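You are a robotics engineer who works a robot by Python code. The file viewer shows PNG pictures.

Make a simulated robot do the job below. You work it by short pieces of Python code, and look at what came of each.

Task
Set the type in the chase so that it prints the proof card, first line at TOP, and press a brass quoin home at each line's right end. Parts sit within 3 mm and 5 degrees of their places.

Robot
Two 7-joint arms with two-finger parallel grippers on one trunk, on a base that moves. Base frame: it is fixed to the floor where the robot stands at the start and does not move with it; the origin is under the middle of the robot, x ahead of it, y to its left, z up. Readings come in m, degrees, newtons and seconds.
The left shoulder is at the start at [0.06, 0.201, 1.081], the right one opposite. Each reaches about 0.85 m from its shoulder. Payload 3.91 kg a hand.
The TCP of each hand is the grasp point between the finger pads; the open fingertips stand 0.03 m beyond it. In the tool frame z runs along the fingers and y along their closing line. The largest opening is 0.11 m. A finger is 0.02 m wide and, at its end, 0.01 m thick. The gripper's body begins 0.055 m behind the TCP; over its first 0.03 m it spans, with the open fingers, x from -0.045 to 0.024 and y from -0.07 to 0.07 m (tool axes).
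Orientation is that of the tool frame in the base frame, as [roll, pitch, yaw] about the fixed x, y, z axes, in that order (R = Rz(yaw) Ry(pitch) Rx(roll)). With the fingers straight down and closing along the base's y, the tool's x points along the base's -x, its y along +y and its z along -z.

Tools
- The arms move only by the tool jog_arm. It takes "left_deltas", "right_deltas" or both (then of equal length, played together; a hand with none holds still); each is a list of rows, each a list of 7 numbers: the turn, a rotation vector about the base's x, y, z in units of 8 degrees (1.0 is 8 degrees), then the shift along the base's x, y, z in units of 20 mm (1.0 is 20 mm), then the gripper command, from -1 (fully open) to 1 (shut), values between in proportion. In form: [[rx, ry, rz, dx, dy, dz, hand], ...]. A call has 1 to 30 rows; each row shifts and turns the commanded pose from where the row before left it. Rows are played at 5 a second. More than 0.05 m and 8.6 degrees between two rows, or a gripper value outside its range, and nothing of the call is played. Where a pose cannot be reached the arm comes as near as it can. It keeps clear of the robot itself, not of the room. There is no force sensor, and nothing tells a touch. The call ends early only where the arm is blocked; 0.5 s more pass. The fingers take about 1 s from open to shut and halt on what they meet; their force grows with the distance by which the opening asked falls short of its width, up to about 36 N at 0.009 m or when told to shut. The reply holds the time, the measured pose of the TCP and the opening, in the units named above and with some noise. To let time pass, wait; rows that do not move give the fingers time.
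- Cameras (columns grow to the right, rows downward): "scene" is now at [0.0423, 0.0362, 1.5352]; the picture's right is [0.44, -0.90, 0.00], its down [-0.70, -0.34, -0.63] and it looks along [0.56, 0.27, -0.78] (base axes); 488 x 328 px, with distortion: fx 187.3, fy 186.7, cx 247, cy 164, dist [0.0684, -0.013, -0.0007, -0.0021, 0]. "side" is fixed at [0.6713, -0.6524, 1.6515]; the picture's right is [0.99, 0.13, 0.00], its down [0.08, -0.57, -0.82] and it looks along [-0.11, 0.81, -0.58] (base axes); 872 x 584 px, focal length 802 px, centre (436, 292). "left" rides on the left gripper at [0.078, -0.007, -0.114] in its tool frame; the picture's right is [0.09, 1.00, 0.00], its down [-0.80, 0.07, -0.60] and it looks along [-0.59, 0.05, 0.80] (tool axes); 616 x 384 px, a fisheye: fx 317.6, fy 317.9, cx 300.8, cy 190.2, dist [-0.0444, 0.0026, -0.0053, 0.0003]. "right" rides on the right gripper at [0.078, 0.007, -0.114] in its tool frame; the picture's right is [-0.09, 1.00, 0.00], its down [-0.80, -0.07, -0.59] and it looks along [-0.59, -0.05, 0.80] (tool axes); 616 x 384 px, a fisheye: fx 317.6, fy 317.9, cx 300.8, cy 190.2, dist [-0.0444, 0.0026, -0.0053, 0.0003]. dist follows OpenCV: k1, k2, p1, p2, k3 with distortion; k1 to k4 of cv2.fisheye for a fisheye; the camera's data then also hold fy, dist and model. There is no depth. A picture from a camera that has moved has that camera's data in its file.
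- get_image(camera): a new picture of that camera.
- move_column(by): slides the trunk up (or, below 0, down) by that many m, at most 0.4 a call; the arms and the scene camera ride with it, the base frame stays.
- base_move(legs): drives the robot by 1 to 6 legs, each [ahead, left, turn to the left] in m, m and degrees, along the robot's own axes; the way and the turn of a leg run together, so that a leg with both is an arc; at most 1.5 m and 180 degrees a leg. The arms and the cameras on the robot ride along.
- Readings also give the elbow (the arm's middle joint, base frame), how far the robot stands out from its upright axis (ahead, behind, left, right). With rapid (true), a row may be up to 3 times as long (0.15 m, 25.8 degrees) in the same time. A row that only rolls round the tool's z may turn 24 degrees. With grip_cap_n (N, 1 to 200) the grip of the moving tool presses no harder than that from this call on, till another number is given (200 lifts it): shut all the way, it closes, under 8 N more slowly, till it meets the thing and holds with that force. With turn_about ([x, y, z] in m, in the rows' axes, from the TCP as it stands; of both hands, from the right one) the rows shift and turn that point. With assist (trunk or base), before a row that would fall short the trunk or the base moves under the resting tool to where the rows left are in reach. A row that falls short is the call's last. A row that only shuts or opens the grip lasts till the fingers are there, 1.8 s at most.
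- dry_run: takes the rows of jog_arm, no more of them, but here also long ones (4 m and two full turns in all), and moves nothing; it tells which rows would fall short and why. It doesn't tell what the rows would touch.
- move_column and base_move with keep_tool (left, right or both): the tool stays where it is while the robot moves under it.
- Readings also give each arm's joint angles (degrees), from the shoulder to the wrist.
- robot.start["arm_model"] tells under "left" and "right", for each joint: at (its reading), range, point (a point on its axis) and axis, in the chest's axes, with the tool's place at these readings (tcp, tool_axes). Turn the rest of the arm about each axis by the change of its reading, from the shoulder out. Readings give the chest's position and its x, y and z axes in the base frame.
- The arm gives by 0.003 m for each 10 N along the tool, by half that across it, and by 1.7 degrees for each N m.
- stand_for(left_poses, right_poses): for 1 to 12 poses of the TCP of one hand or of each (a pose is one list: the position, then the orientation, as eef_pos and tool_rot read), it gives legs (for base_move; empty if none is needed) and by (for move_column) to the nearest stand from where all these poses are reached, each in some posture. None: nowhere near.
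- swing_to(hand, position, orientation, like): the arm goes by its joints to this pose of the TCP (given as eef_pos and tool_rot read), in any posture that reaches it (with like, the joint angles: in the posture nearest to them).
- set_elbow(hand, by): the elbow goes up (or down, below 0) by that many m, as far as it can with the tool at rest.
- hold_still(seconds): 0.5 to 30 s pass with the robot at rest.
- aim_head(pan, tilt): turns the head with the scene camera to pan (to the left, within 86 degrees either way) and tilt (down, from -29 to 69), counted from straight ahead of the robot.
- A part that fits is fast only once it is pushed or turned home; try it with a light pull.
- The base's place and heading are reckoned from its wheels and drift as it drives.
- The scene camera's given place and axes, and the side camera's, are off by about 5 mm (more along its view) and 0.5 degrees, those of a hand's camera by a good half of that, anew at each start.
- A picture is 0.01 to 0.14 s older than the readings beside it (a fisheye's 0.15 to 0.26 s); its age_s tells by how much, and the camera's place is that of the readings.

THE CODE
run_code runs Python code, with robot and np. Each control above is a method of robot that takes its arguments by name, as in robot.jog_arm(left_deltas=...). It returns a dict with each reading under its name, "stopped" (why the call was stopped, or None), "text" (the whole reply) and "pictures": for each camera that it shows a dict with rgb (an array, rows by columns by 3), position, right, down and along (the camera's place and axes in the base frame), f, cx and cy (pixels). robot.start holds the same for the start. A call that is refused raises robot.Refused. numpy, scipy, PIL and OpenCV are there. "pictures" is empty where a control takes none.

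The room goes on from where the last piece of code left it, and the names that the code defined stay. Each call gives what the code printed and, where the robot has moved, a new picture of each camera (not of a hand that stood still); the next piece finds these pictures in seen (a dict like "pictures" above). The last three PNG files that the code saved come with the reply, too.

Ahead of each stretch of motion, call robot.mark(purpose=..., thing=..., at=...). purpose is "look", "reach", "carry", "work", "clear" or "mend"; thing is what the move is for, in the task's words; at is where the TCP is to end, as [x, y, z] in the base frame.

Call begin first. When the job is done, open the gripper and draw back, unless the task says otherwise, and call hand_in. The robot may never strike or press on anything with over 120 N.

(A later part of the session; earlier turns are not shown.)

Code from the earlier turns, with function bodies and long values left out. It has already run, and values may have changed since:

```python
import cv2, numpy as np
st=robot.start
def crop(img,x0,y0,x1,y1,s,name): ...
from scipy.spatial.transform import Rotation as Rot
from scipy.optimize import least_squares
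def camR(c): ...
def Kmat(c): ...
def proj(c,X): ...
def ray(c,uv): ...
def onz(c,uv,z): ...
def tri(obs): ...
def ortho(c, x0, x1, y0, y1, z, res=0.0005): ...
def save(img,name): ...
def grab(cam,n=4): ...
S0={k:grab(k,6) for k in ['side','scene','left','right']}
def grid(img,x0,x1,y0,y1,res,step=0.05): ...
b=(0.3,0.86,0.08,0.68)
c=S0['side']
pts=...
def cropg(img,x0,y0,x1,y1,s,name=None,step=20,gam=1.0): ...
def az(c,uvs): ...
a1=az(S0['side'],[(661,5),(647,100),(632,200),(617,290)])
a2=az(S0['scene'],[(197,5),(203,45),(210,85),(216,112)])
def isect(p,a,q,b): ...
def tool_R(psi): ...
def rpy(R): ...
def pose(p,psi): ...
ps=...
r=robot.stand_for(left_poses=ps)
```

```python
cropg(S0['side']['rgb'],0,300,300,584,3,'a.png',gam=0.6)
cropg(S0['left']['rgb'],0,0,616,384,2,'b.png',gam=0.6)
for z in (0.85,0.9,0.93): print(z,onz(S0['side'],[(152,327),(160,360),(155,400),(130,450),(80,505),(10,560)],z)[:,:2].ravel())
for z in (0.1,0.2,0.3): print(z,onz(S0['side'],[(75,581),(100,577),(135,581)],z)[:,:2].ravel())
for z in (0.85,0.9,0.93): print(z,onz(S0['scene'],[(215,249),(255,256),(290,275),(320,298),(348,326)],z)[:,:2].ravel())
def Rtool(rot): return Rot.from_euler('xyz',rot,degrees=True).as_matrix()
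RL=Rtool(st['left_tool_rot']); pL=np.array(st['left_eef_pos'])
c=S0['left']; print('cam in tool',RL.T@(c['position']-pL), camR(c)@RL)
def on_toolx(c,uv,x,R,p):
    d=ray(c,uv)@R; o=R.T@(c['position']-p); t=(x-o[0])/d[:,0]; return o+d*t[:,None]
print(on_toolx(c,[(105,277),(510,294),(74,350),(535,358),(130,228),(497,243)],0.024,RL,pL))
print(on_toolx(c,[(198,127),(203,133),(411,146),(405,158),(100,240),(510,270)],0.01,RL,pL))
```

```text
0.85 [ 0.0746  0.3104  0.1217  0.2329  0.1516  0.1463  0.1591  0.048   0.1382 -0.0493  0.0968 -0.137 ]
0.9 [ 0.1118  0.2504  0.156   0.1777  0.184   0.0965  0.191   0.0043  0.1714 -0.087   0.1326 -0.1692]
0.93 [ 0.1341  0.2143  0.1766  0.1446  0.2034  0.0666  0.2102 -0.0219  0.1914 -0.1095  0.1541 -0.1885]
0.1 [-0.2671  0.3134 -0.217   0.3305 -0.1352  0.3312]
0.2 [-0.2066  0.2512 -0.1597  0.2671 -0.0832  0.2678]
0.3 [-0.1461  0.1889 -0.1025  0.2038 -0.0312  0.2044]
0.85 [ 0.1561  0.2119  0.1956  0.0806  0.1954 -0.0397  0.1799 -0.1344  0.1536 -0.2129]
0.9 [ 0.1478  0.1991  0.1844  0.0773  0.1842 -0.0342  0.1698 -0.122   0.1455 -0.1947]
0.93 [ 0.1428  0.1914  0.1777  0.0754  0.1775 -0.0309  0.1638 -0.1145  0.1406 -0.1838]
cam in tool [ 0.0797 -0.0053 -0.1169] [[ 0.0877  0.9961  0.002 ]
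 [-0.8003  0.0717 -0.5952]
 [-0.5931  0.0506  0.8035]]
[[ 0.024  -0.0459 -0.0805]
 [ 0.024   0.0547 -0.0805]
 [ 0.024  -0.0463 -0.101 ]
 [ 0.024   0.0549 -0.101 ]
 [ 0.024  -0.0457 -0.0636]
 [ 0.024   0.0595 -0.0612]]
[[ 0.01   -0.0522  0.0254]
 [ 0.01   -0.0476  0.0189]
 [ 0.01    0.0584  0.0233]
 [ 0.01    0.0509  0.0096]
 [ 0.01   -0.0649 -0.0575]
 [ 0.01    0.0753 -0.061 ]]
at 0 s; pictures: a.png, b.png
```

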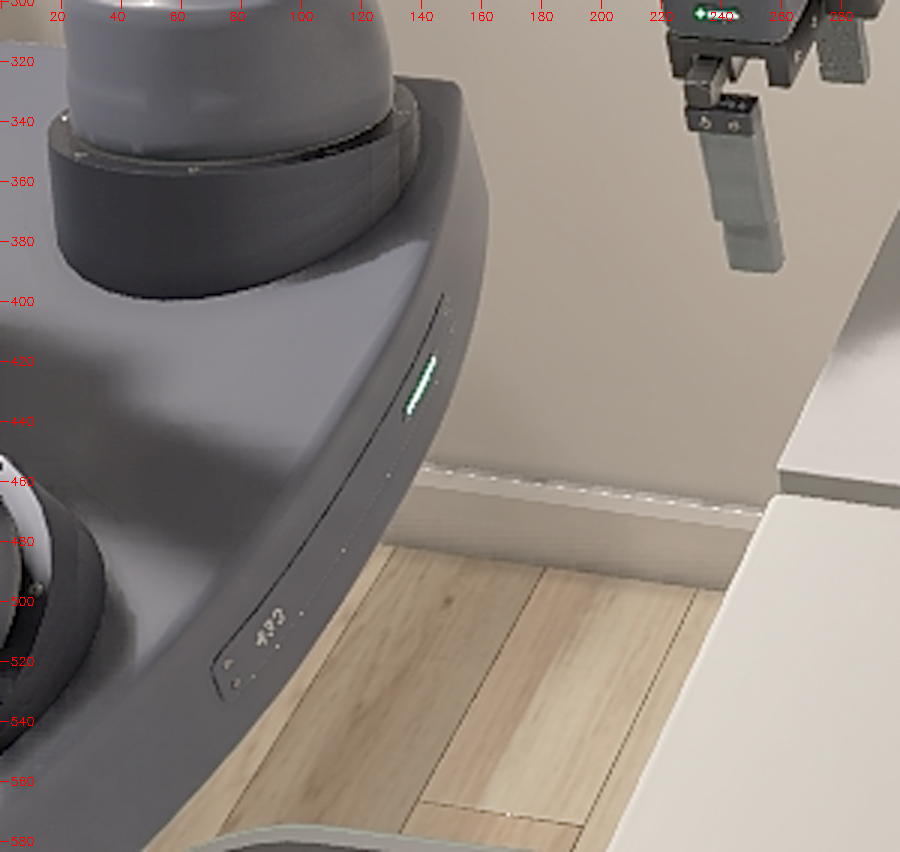

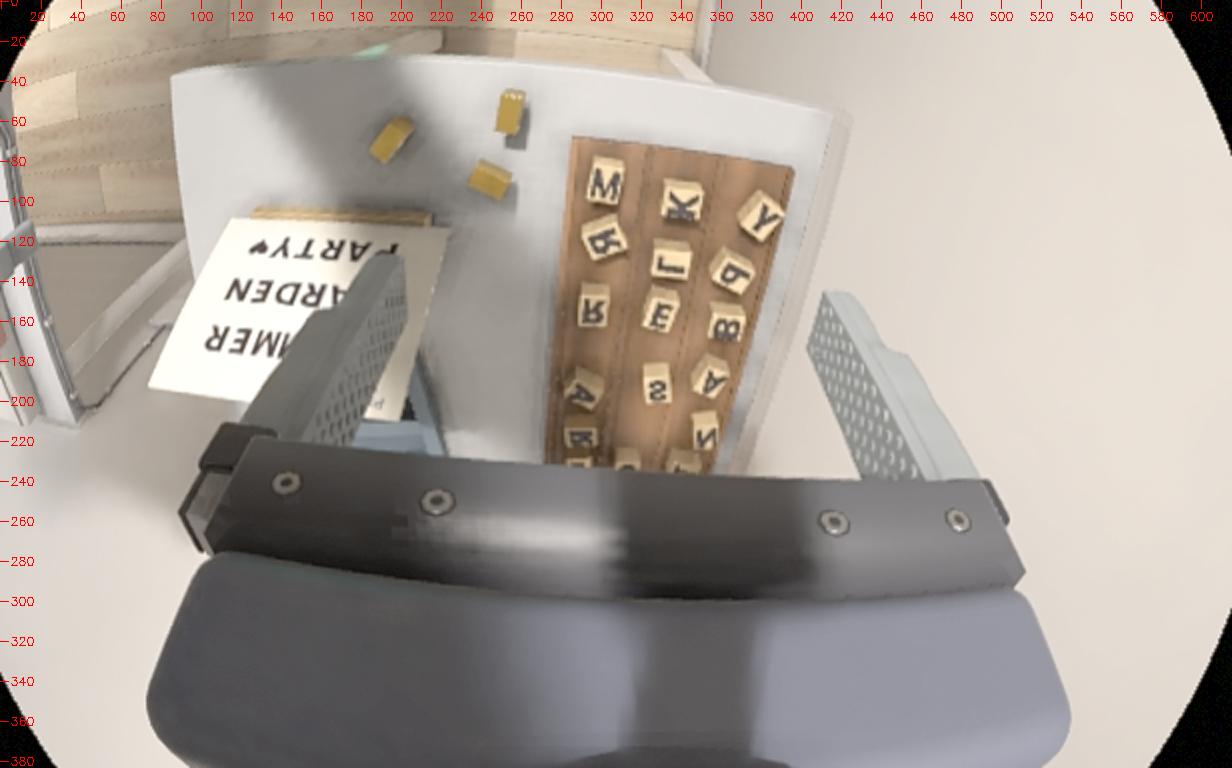

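```python
AM=st['arm_model']['left']
q0=np.array(AM['at']); PT=np.array(AM['point']); AX=np.array(AM['axis']); AX/=np.linalg.norm(AX,axis=1,keepdims=True); RNG=np.array(AM['range'])
T0=np.array(AM['tcp']); R0=np.array(AM['tool_axes']).T
def fk(q):
    R=np.eye(3); t=np.zeros(3); pts=[]
    for i in range(7):
        pts.append(R@PT[i]+t)
        Ri=Rot.from_rotvec(AX[i]*np.radians(q[i]-q0[i])).as_matrix()
        t=t+R@(PT[i]-Ri@PT[i]); R=R@Ri
    return R@T0+t,R@R0,np.array(pts)
def Rz(a): return Rot.from_euler('z',a,degrees=True).as_matrix()
def ik(p,R,base,qi=None,dz=0):
    Rb=Rz(base[2]); o=np.array([base[0],base[1],1.0805+dz]); pc=Rb.T@(np.array(p)-o); Rc=Rb.T@R
    best=None
    for q7 in (-120,0,120):
        qi=np.array([40,30,0,80,0,70,q7],float)
        def f(q):
            a,b,_=fk(q); return np.r_[(a-pc)*100,Rot.from_matrix(b@Rc.T).as_rotvec()*20,q[2]*0.001]
        s=least_squares(f,qi,bounds=(RNG[:,0],RNG[:,1]))
        if best is None or s.cost<best.cost: best=s
    a,b,pts=fk(best.x)
    return best.x,np.linalg.norm(a-pc),pts@Rb.T+o
tests={'heart':((0.782,0.49,0.855),180),'D':((0.758,0.595,0.855),-90),'Dup':((0.758,0.595,0.92),-90),'Y':((0.425,0.6,0.855),-130),'M1':((0.41,0.484,0.855),-90),'c1r':((0.70,0.2,0.85),-80),'c1r+':((0.70,0.2,0.85),100),'c3l':((0.59,0.33,0.85),100),'q1':((0.36,0.41,0.845),-90),'q2':((0.385,0.33,0.845),-130),'q3':((0.412,0.40,0.845),160)}
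for base in [(0.01,0.26,-35),(0.0,0.25,-40)]:
    print(base)
    for k,(p,psi) in tests.items():
        q,e,pts=ik(p,tool_R(psi),base); print(k,np.round(q),round(e,4),'elbow',pts[3])
for ps_ in ([pose(p,psi) for p,psi in tests.values()],):
    print(robot.stand_for(left_poses=ps_)['text'])
```

```text
(0.01, 0.26, -35)
heart [ 43.  61.   0.  36. -15.  70.  -4.] 0.0 elbow [0.49   0.4679 1.1678]
D [ 53.  59.  -0.  35. -13.  70.  75.] 0.0 elbow [0.4747 0.5171 1.1648]
Dup [ 52.  54.  -0.  34. -13.  77.  75.] 0.0 elbow [0.4653 0.5141 1.1965]
Y [ 74.  19.  -0. 119. -14.  23.  23.] 0.0 elbow [0.3154 0.5433 1.3465]
M1 [ 56.  17.  -0. 134. -41.  17. 108.] 0.0 elbow [0.3232 0.5115 1.3584]
c1r [ 15.  58.   0.  61. -23.  58. 132.] 0.0 elbow [0.4757 0.3385 1.2217]
c1r+ [ 15.  58.   0.  61. -23.  58. -48.] 0.0 elbow [0.4757 0.3386 1.2217]
c3l [ 26.  38.   0.  99. 150. -38. 131.] 0.0 elbow [0.4263 0.4302 1.301 ]
q1 [ 56.  21.  15. 146. -91.  20. 172.] 0.0001 elbow [0.3452 0.517  1.3427]
q2 [ 21.  27.  -0. 140. -75.  19. 137.] 0.0 elbow [0.3803 0.4332 1.3443]
q3 [ 38.  23.   0. 137. -63.  18.  37.] 0.0 elbow [0.3608 0.48   1.3471]
(0.0, 0.25, -40)
heart [ 50.  60.  -0.  34. -13.  71.  -7.] 0.0 elbow [0.4899 0.4517 1.1628]
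D [ 60.  60.  -0.  30. -10.  73.  71.] 0.0 elbow [0.4756 0.4994 1.152 ]
Dup [ 59.  55.  -0.  29. -10.  79.  71.] 0.0 elbow [0.4678 0.4965 1.1834]
Y [ 83.  19.  -0. 116.  -6.  25.  12.] 0.0 elbow [0.3211 0.52   1.3431]
M1 [ 66.  15.  -0. 132. -30.  16.  92.] 0.0 elbow [0.3223 0.4866 1.3594]
c1r [ 22.  55.   0.  64. -22.  56. 130.] 0.0 elbow [0.4749 0.3276 1.2292]
c1r+ [ 22.  55.   0.  64. 158. -56. 130.] 0.0 elbow [0.4749 0.3277 1.2292]
c3l [ 35.  35.   0. 100. 152. -37. 127.] 0.0 elbow [0.4225 0.4148 1.3042]
q1 [ 54.  18.  -0. 146. -88.  12. 162.] 0.0 elbow [0.3407 0.4705 1.3554]
q2 [ 31.  24.  -0. 141. -76.  18. 133.] 0.0 elbow [0.3734 0.423  1.3475]
q3 [ 48.  20.  -0. 136. -58.  16.  27.] 0.0 elbow [0.3539 0.4615 1.3503]
legs: [[0.075, 0.3, 0.0], [0.0, 0.0, -30.0]]
by: -0.2
at 0 s; pictures: scene, side
```

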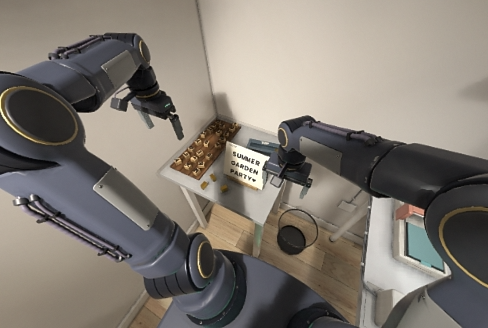

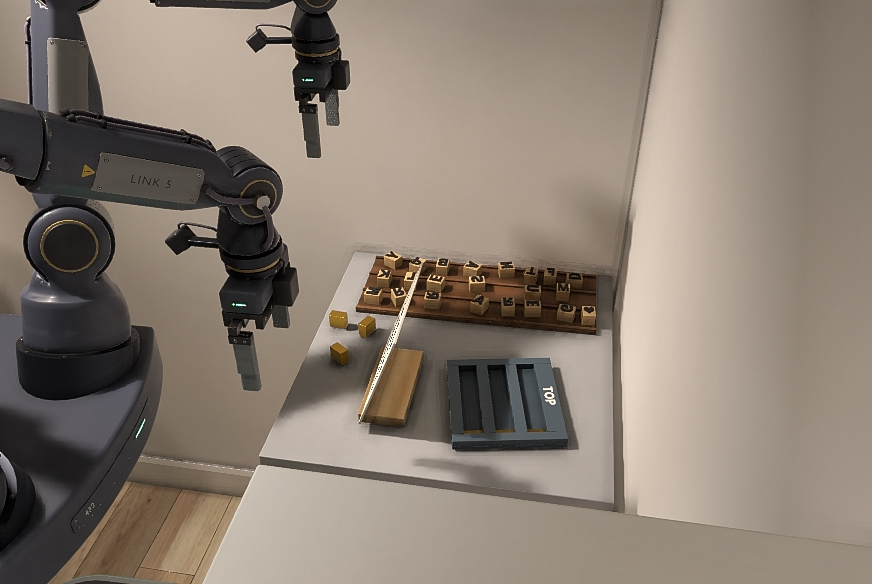

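```python
robot.mark(purpose="look",thing="floor on the way to the table",at=[0.3485,0.4761,1.1455])
r=robot.aim_head(pan=50,tilt=54); print(r['text'])
c=grab('scene',3); cropg(c['rgb'],0,0,488,328,3,'a.png',gam=0.7);
```

```text
clock: 1.3
left_eef_pos: [0.3485, 0.4764, 1.1454]
left_tool_rot: [-180.0, -0.1, 180.0]
left_finger_gap: 0.1101
left_joint angles: [29.0, 3.1, -0.7, 84.7, -17.4, 82.3, -28.9]
left_elbow: [0.0776, 0.3242, 1.3912]
right_eef_pos: [0.3721, 0.0707, 1.046]
right_tool_rot: [-179.9, -0.1, 179.9]
right_finger_gap: 0.11
right_joint angles: [-56.7, 37.9, -16.3, 93.6, -5.3, 63.5, 45.5]
right_elbow: [0.1763, -0.1327, 1.3884]
trunk travel left (down, up): [-0.525, 0.065]
robot x, y, heading: [-0.0006, -0.0002, -0.0]
stands out: [0.425, 0.287, 0.546, 0.296]
chest position: [0.0021, 0.0008, 1.0805]
chest axes: [[1.0, 0.0, -0.0013], [0.0, 1.0, -0.0013], [0.0013, 0.0013, 1.0]]
head pan, tilt: [49.9, 53.9]
at 1 s; pictures: scene, side, a.png
```

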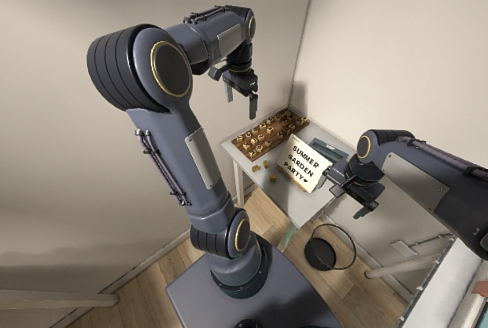

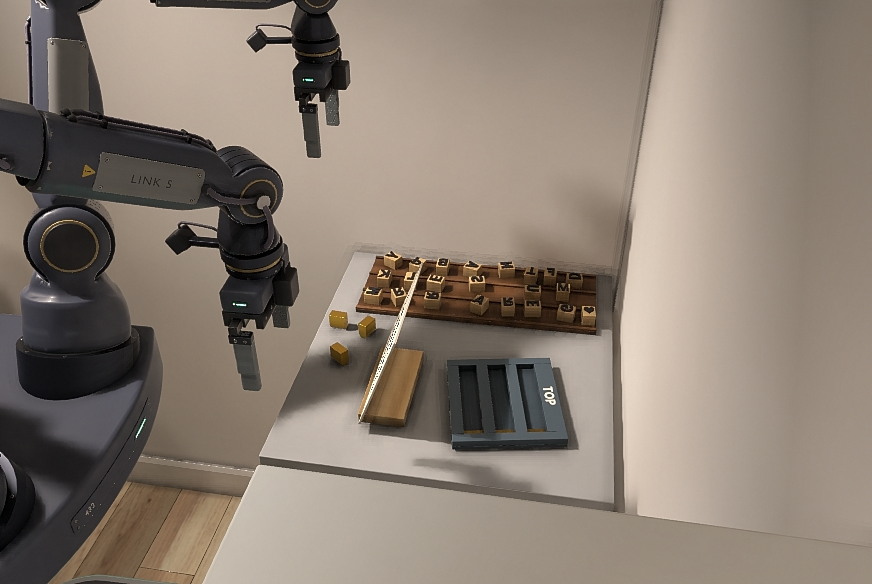

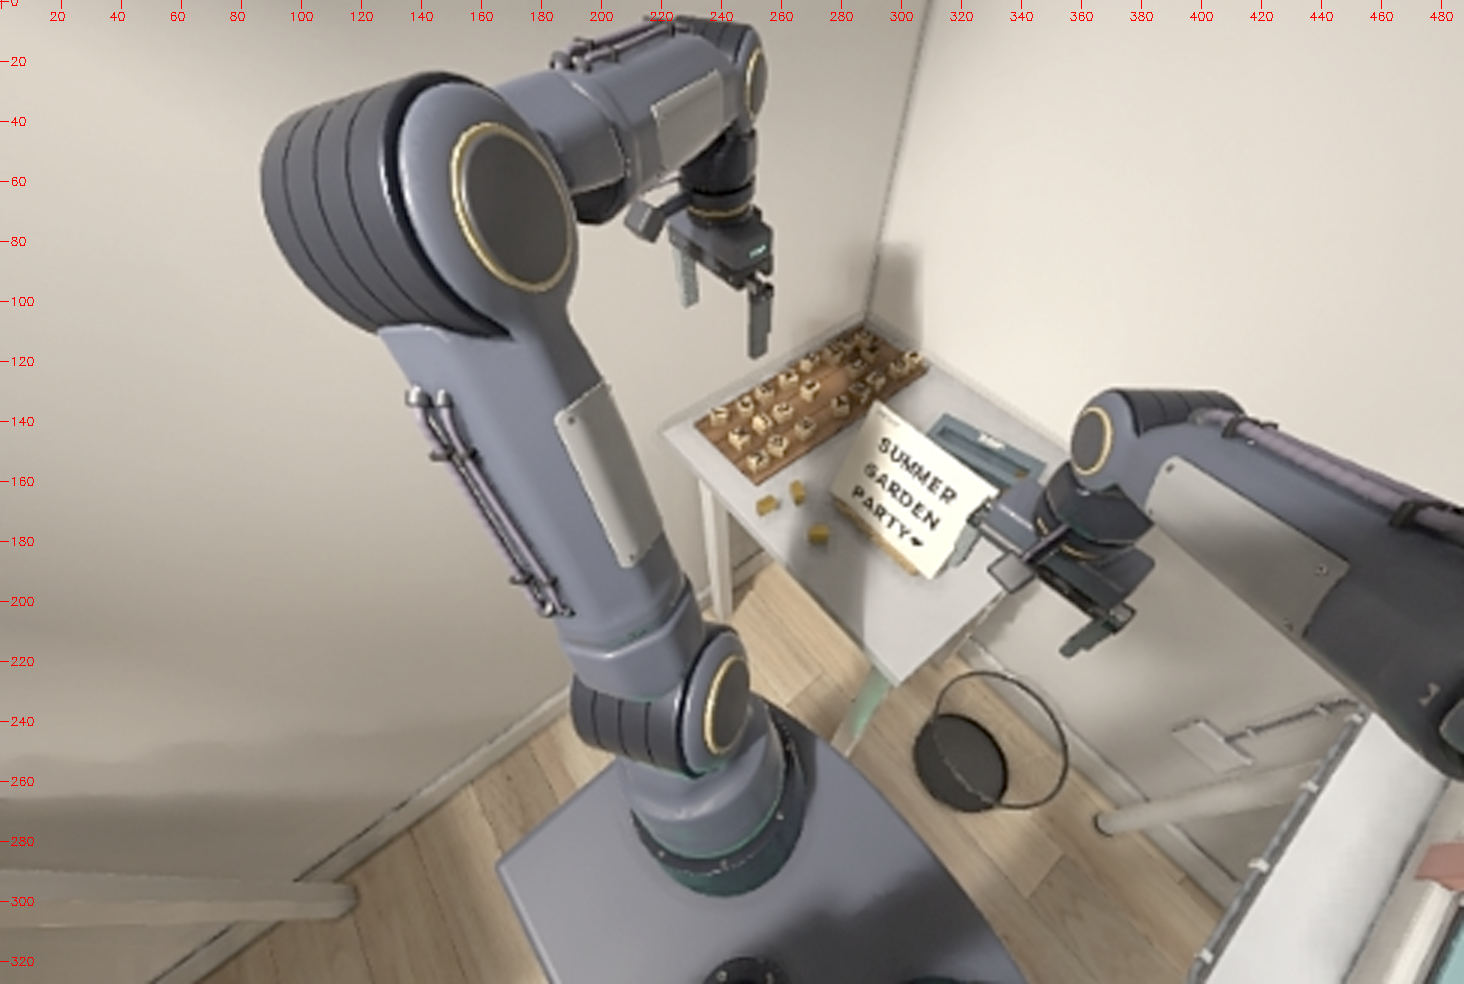

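```python
print(c['position'])
print('leg',onz(c,[(117,296),(118,301),(113,305)],0))
print('baseboard',onz(c,[(60,327),(120,288),(150,264),(185,240),(250,190)],0))
print('table legs',onz(c,[(240,206),(280,250)],0))
print('platform',onz(c,[(166,288),(185,327),(205,254),(280,250),(310,288),(340,326)],0.89))
print('bin',onz(c,[(320,254)],0), 'bench leg',onz(c,[(367,275)],0))
for z in (0.5,0.6,0.75,0.9): print(z,proj(c,[(-0.55,0.62,z),(-0.55,0.3,z),(-0.55,0.2,0),(-0.55,0.3,0),(-0.55,0.4,0)]).round().ravel())
```

```text
[0.0204 0.0596 1.5314]
leg [[-0.5844  0.6407  0.    ]
 [-0.5878  0.6098  0.    ]
 [-0.6169  0.6095  0.    ]]
baseboard [[-0.8753  0.7053  0.    ]
 [-0.5568  0.6722  0.    ]
 [-0.3573  0.6792  0.    ]
 [-0.0949  0.6626  0.    ]
 [ 0.5671  0.667   0.    ]]
table legs [[0.3996 0.6047 0.    ]
 [0.4115 0.1398 0.    ]]
platform [[-0.1279  0.233   0.89  ]
 [-0.1265  0.1265  0.89  ]
 [-0.0013  0.2353  0.89  ]
 [ 0.1842  0.0932  0.89  ]
 [ 0.1785 -0.027   0.89  ]
 [ 0.1741 -0.123   0.89  ]]
bin [[ 0.619  -0.0655  0.    ]] bench leg [[ 0.7593 -0.3452  0.    ]]
0.5 [ 63. 291.  82. 373. 150. 367. 143. 347. 136. 329.]
0.6 [ 43. 290.  60. 382. 150. 367. 143. 347. 136. 329.]
0.75 [  4. 288.  15. 400. 150. 367. 143. 347. 136. 329.]
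0.9 [-53. 284. -50. 422. 150. 367. 143. 347. 136. 329.]
at 1 s; pictures: none, as the robot has not moved
```

```python
robot.mark(purpose="reach",thing="type in the tray",at=[0.568,0.45,1.1455])
r=robot.base_move(legs=[[-0.0697,0.255,-35]]); print(r['text'])
last=r
```

```text
clock: 3.4
left_eef_pos: [0.5731, 0.4249, 1.1478]
left_tool_rot: [-180.0, -0.1, 143.2]
left_finger_gap: 0.1101
left_joint angles: [28.8, 3.0, -0.6, 84.8, -17.5, 82.4, -28.7]
left_elbow: [0.2668, 0.4678, 1.3952]
right_eef_pos: [0.349, 0.0867, 1.0457]
right_tool_rot: [180.0, -0.1, 143.2]
right_finger_gap: 0.11
right_joint angles: [-56.6, 37.7, -16.3, 93.8, -5.3, 63.4, 45.3]
right_elbow: [0.0713, 0.0447, 1.3907]
trunk travel left (down, up): [-0.525, 0.065]
robot x, y, heading: [0.014, 0.2566, -36.7]
stands out: [0.426, 0.287, 0.544, 0.297]
chest position: [0.0124, 0.2544, 1.0789]
chest axes: [[0.801, -0.5987, -0.0015], [0.5987, 0.801, -0.0004], [0.0015, -0.0006, 1.0]]
head pan, tilt: [49.9, 53.9]
at 3 s; pictures: scene, right, left, side
```

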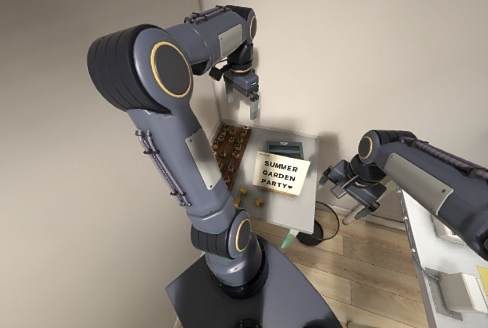

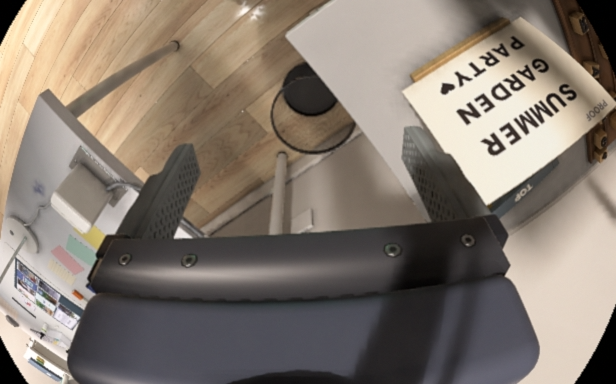

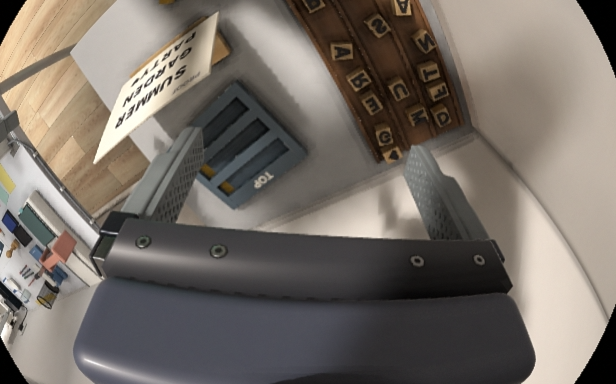

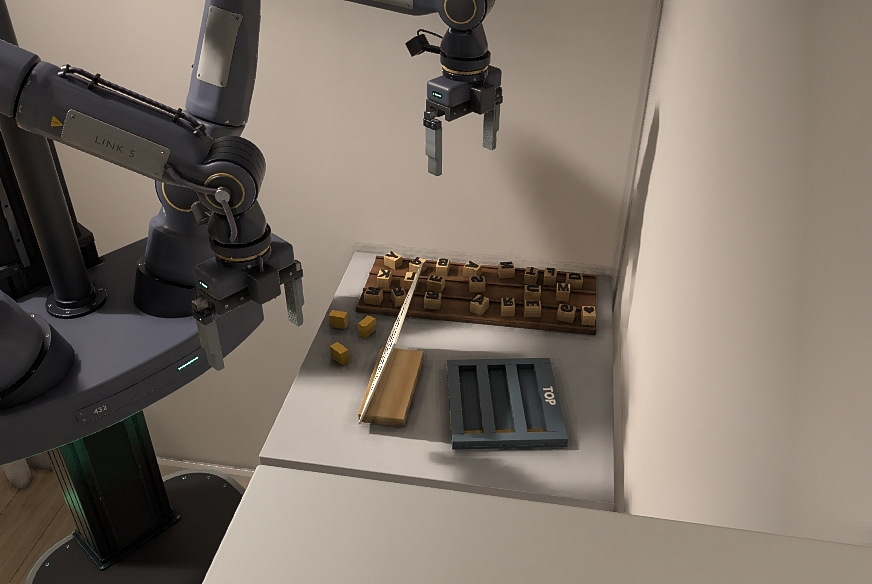

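```python
def state(n=3):
    # readings without moving: from a dry run / picture reply if present
    return None
r=robot.get_image(camera='left'); print(r['text']); print(r['pictures']['left']['position'])
S1={k:grab(k,8) for k in ['side','left']}
S1['left']['tcp']=np.array(last['left_eef_pos']); S1['left']['Rt']=Rtool(last['left_tool_rot'])
S0['left']['tcp']=pL; S0['left']['Rt']=RL
c=S1['left']; print(c['Rt'].T@(c['position']-c['tcp']), camR(c)@c['Rt'])
def gam(img,g): return (255*(img/255.)**g).astype(np.uint8)
b=(0.5,0.86,0.42,0.68)
save(grid(gam(ortho(c,*b,0.835,0.0003),0.6),*b,0.0003),'a.png')
b=(0.52,0.8,0.12,0.4)
save(grid(gam(ortho(c,*b,0.82,0.0003),0.6),*b,0.0003),'b.png')
cropg(c['rgb'],170,70,320,220,7,'c.png',gam=0.6);
```

```text
taken
[0.507  0.4669 1.2624]
[ 0.0783 -0.006  -0.1145] [[ 0.0866  0.9962  0.0004]
 [-0.8014  0.0699 -0.5941]
 [-0.5919  0.0511  0.8044]]
at 3 s; pictures: a.png, b.png, c.png
```

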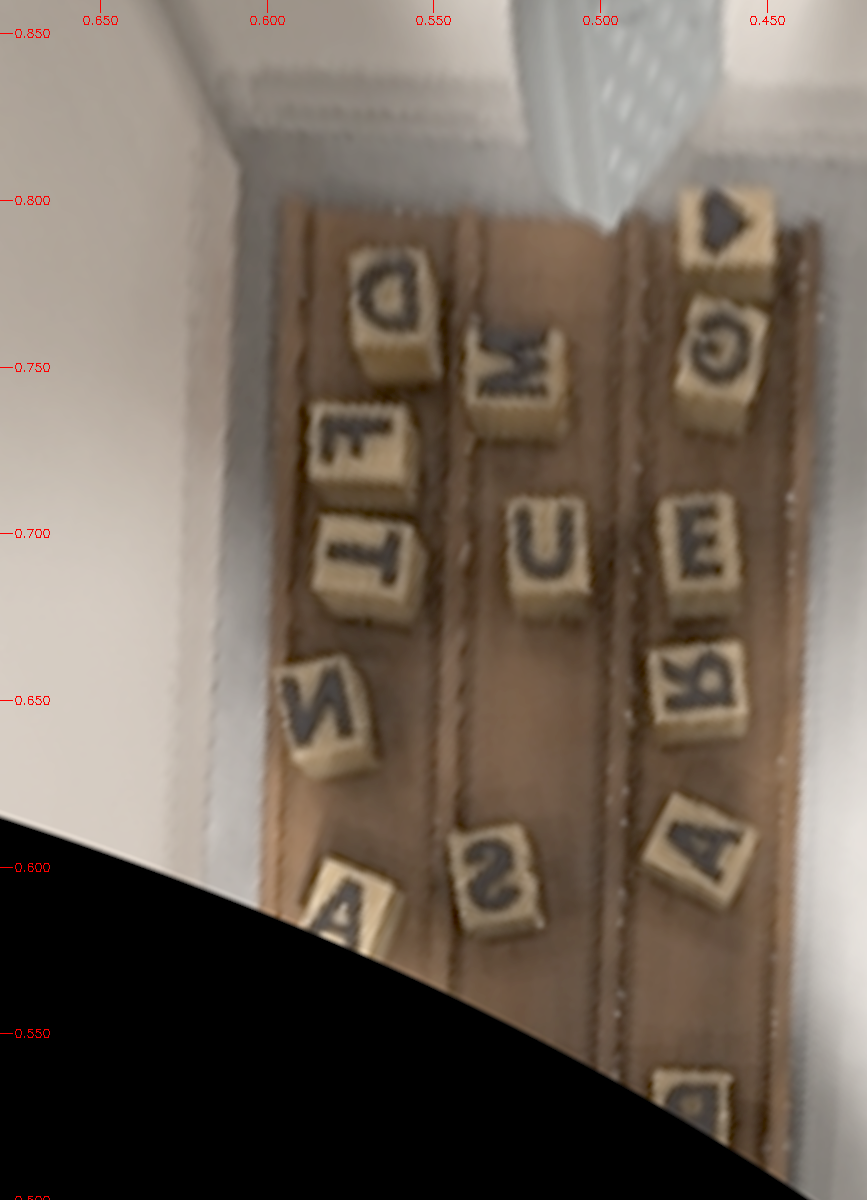

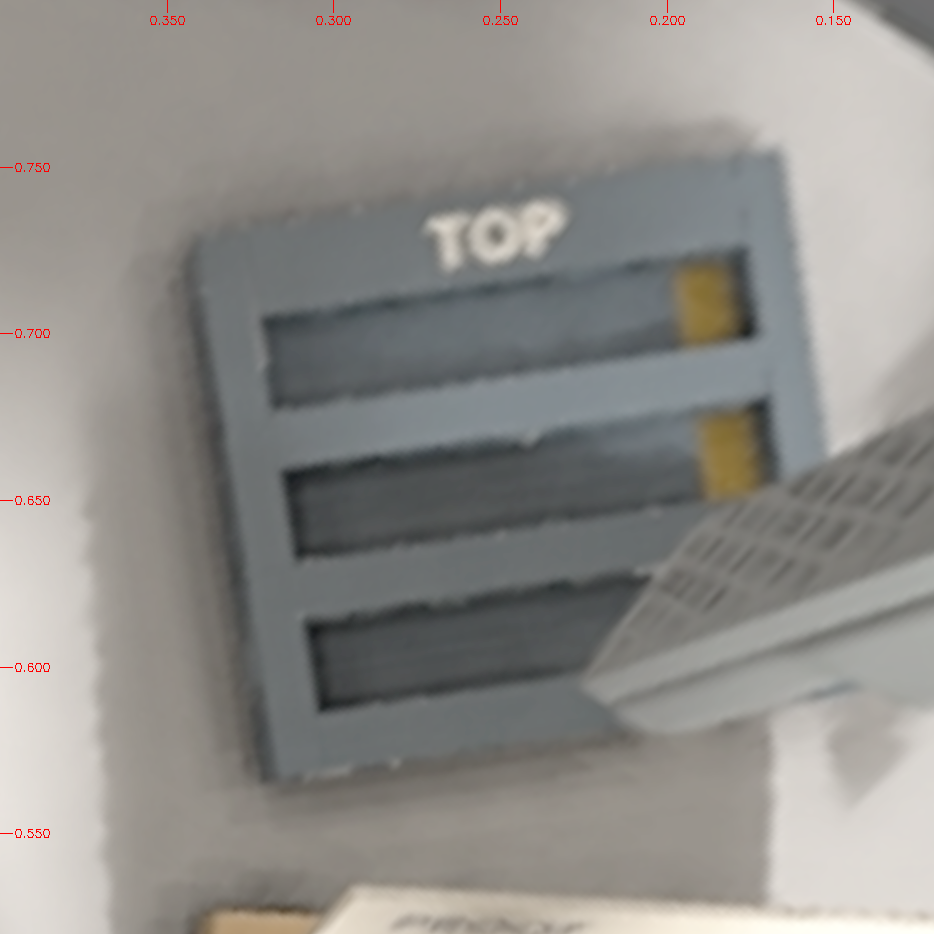

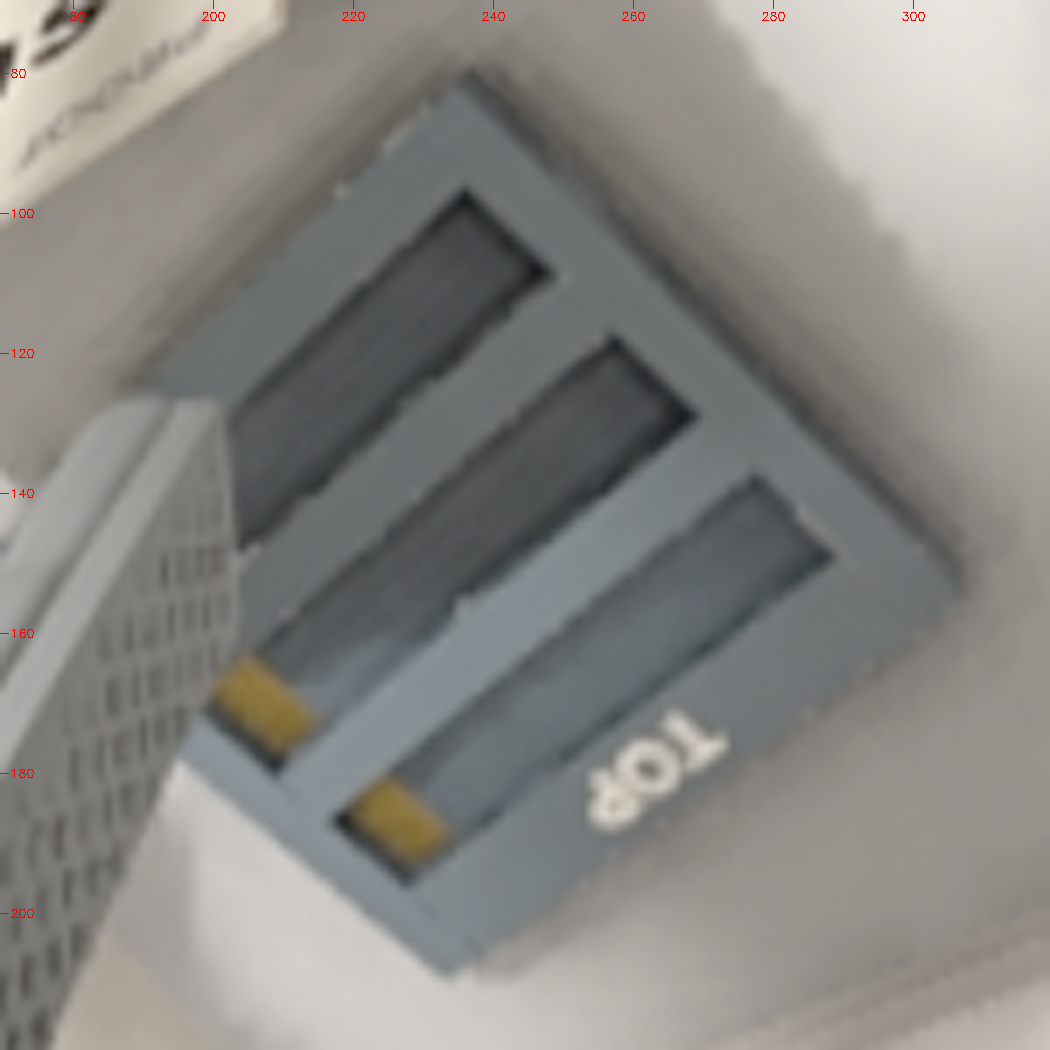

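```python
import time, pickle
HE_R=S1['left']['Rt'].T@camR(S1['left']).T   # camera axes in tool frame (columns), as given
HE_t=np.array([0.078,-0.007,-0.114])
def tcp_of(c):
    Rt=camR(c).T@HE_R.T
    return np.array(c['position'])-Rt@HE_t, Rt
def psi_of(R): return np.degrees(np.arctan2(R[1,0],R[0,0]))%360
def gcmd(gap): return float(np.clip(1-gap/0.055,-1,1))
CMD={'p':np.array(last['left_eef_pos']),'R':Rtool(last['left_tool_rot']),'g':-1.0}
def rows_from(poses,gs):
    rows=[];p=CMD['p'];R=CMD['R']
    for (pp,RR),g in zip(poses,gs):
        rv=np.degrees(Rot.from_matrix(RR@R.T).as_rotvec())/8
        rows.append([float(v) for v in np.r_[rv,(pp-p)/0.02,g]]); p=pp;R=RR
    return rows
LOG=[]
def play(poses,gs,**kw):
    global last
    rows=rows_from(poses,gs)
    for i in range(0,len(rows),30):
        r=robot.jog_arm(left_deltas=rows[i:i+30],**kw); last=r
        j=min(i+30,len(rows))-1
        CMD['p']=np.array(poses[j][0]);CMD['R']=np.array(poses[j][1]);CMD['g']=gs[j]
        if r['stopped']: print('STOPPED',r['stopped'],r['text']); break
    return r
def sm(t): return t*t*(3-2*t)
def line(p1,R1,n,g1=None,ease=True):
    p0,R0_,g0=CMD['p'],CMD['R'],CMD['g']; g1=g0 if g1 is None else g1
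    rv=Rot.from_matrix(R1@R0_.T).as_rotvec()
    ts=[sm((i+1)/n) if ease else (i+1)/n for i in range(n)]
    return [(p0+(np.array(p1)-p0)*t,Rot.from_rotvec(rv*t).as_matrix()@R0_) for t in ts],[g0+(g1-g0)*t for t in ts]
VIEWS=[]
def look(tag,n=4):
    c=grab('left',n); c['tag']=tag; c['read_p']=np.array(last['left_eef_pos']); c['read_R']=Rtool(last['left_tool_rot']); c['gap']=last['left_finger_gap']
    c['cmd_p']=CMD['p'].copy(); c['cmd_R']=CMD['R'].copy(); c['q']=last['left_joint angles']
    VIEWS.append(c); p,R=tcp_of(c)
    print(tag,len(VIEWS)-1,'cmd',CMD['p'],'read',c['read_p'],'cam-tcp',p,'psi %.2f/%.2f'%(psi_of(CMD['R']),psi_of(R)),'tilt',np.degrees(R[:2,2]).round(2),'gap',c['gap'],'q',np.round(c['q']),'elb',last['left_elbow'])
    return c
c=look('start')
robot.mark(purpose="reach",thing="type R",at=[0.655,0.468,0.855])
r=play(*line((0.62,0.45,1.01),tool_R(168),7,gcmd(0.085)))
print(r['text'])
c=look('mid',6)
b=(0.5,0.86,0.36,0.68)
save(grid(gam(ortho(c,*b,0.835,0.0003),0.6),*b,0.0003),'a.png')
```

```text
start 0 cmd [0.5731 0.4249 1.1478] read [0.5731 0.4249 1.1478] cam-tcp [0.5735 0.4259 1.1483] psi 143.20/143.20 tilt [-0.08  0.06] gap 0.1101 q [ 29.   3.  -1.  85. -18.  82. -29.] elb [0.2668, 0.4678, 1.3952]
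clock: 5.9
left_eef_pos: [0.6225, 0.4527, 1.0074]
left_tool_rot: [180.0, -0.2, 167.9]
left_finger_gap: 0.0849
left_joint angles: [33.9, 17.7, -7.2, 88.5, -14.8, 61.5, -10.3]
left_elbow: [0.3474, 0.4597, 1.366]
right_eef_pos: [0.3491, 0.0885, 1.0465]
right_tool_rot: [-179.9, -0.1, 143.3]
right_finger_gap: 0.11
right_joint angles: [-56.6, 37.8, -16.3, 93.7, -5.3, 63.5, 45.4]
right_elbow: [0.0713, 0.0447, 1.3907]
left joints allow a turn about the tool's z of: [170.0, -240.0]
trunk travel left (down, up): [-0.525, 0.065]
robot x, y, heading: [0.014, 0.2565, -36.6]
stands out: [0.426, 0.287, 0.585, 0.296]
chest position: [0.0137, 0.2548, 1.0813]
chest axes: [[0.8014, -0.5981, -0.0015], [0.5981, 0.8014, -0.0014], [0.002, 0.0003, 1.0]]
head pan, tilt: [49.9, 53.9]
mid 1 cmd [0.62 0.45 1.01] read [0.6225 0.4527 1.0074] cam-tcp [0.621 0.454 1.009] psi 168.00/167.93 tilt [-0.2   0.08] gap 0.0849 q [ 34.  18.  -7.  88. -15.  62. -10.] elb [0.3474, 0.4597, 1.366]
at 6 s; pictures: scene, left, side, a.png
```

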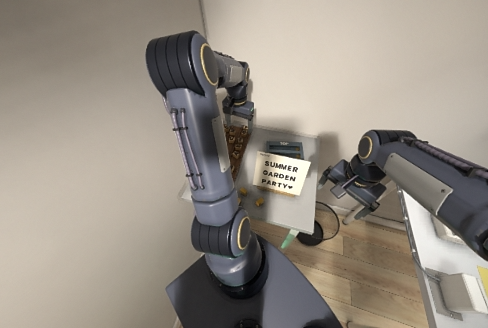

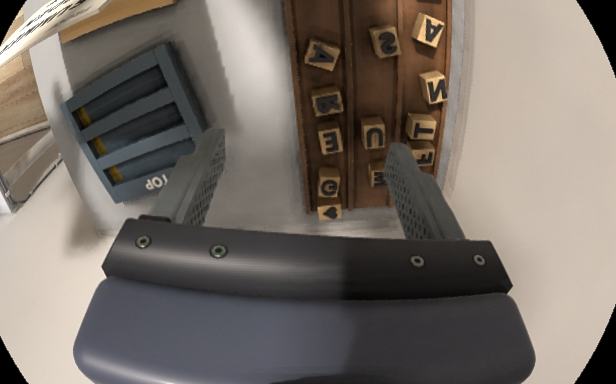

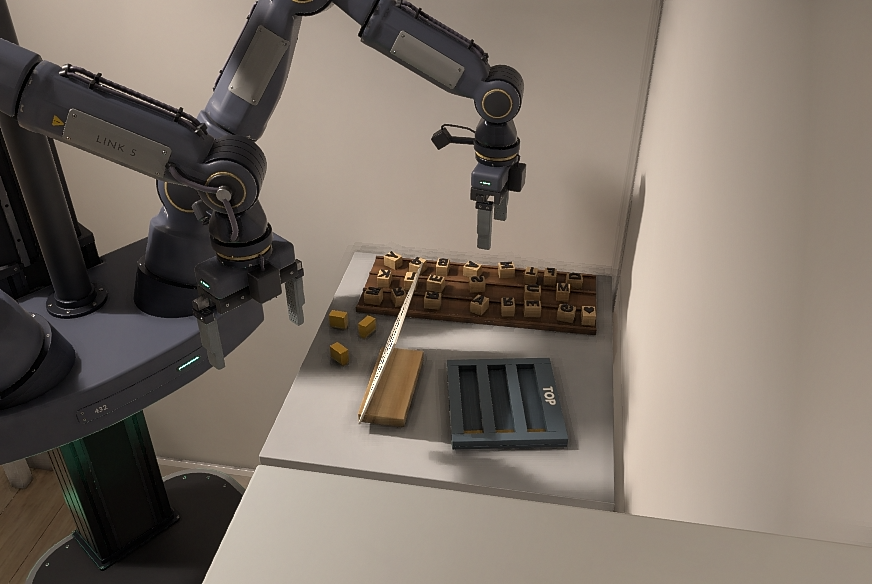

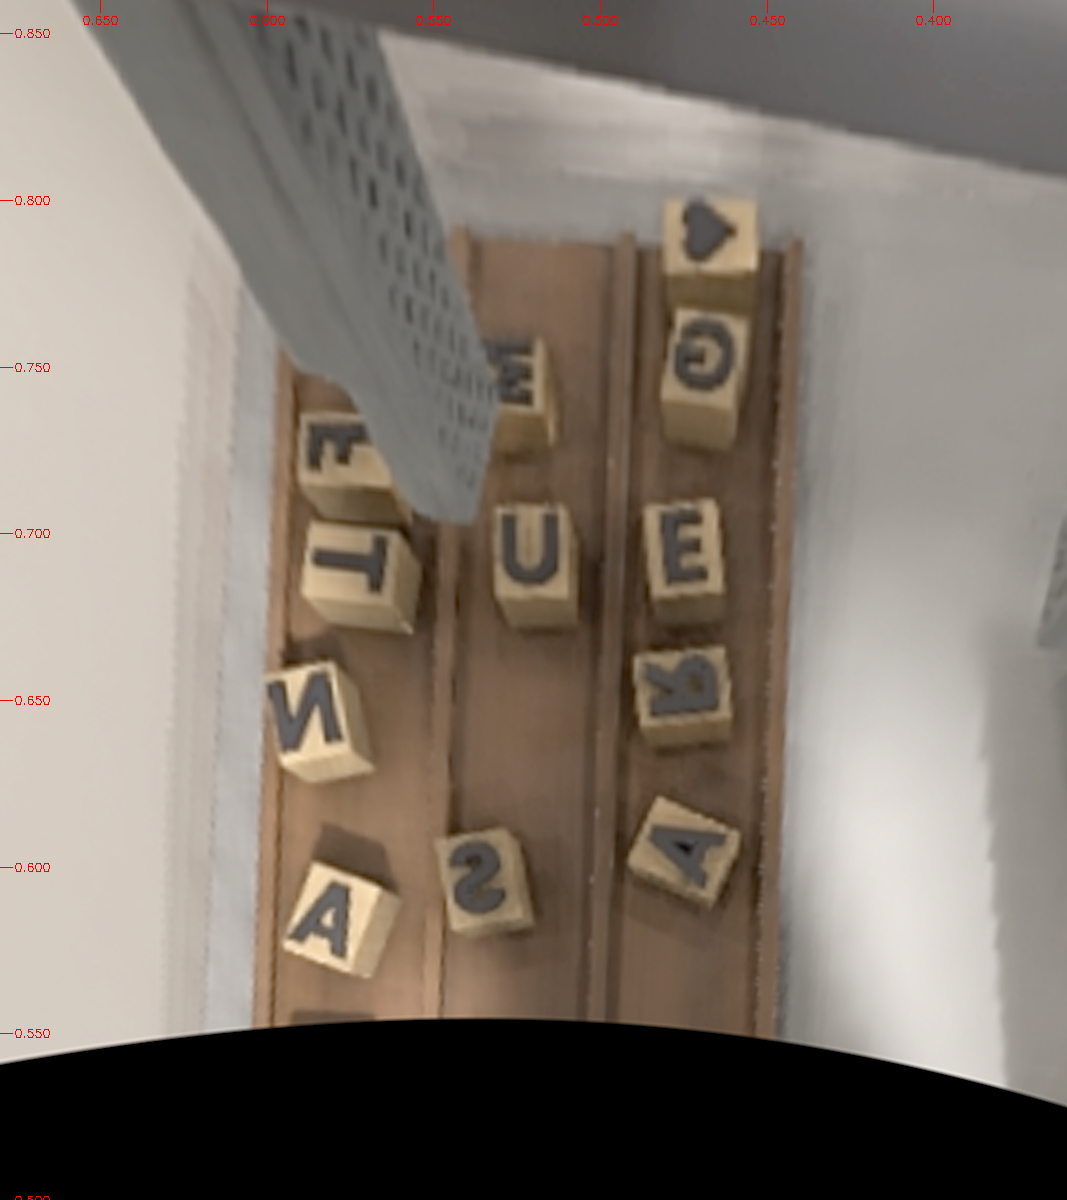

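```python
r=play(*line((0.6535,0.471,0.90),tool_R(183),7,gcmd(0.046)))
c=look('hoverR3',6)
p,R=tcp_of(c)
b=(0.57,0.74,0.39,0.56)
save(grid(gam(ortho(c,*b,0.835,0.00017),0.6),*b,0.00017,0.02),'a.png')
cropg(c['rgb'],200,20,420,250,5,'b.png',gam=0.6);
```

```text
hoverR3 2 cmd [0.6535 0.471  0.9   ] read [0.6536 0.4742 0.9004] cam-tcp [0.653 0.474 0.901] psi 183.00/182.96 tilt [-0.27 -0.04] gap 0.046 q [ 38.  32. -11.  84. -10.  50.  -1.] elb [0.4148, 0.4585, 1.3114]
at 9 s; pictures: scene, left, side, a.png, b.png
```

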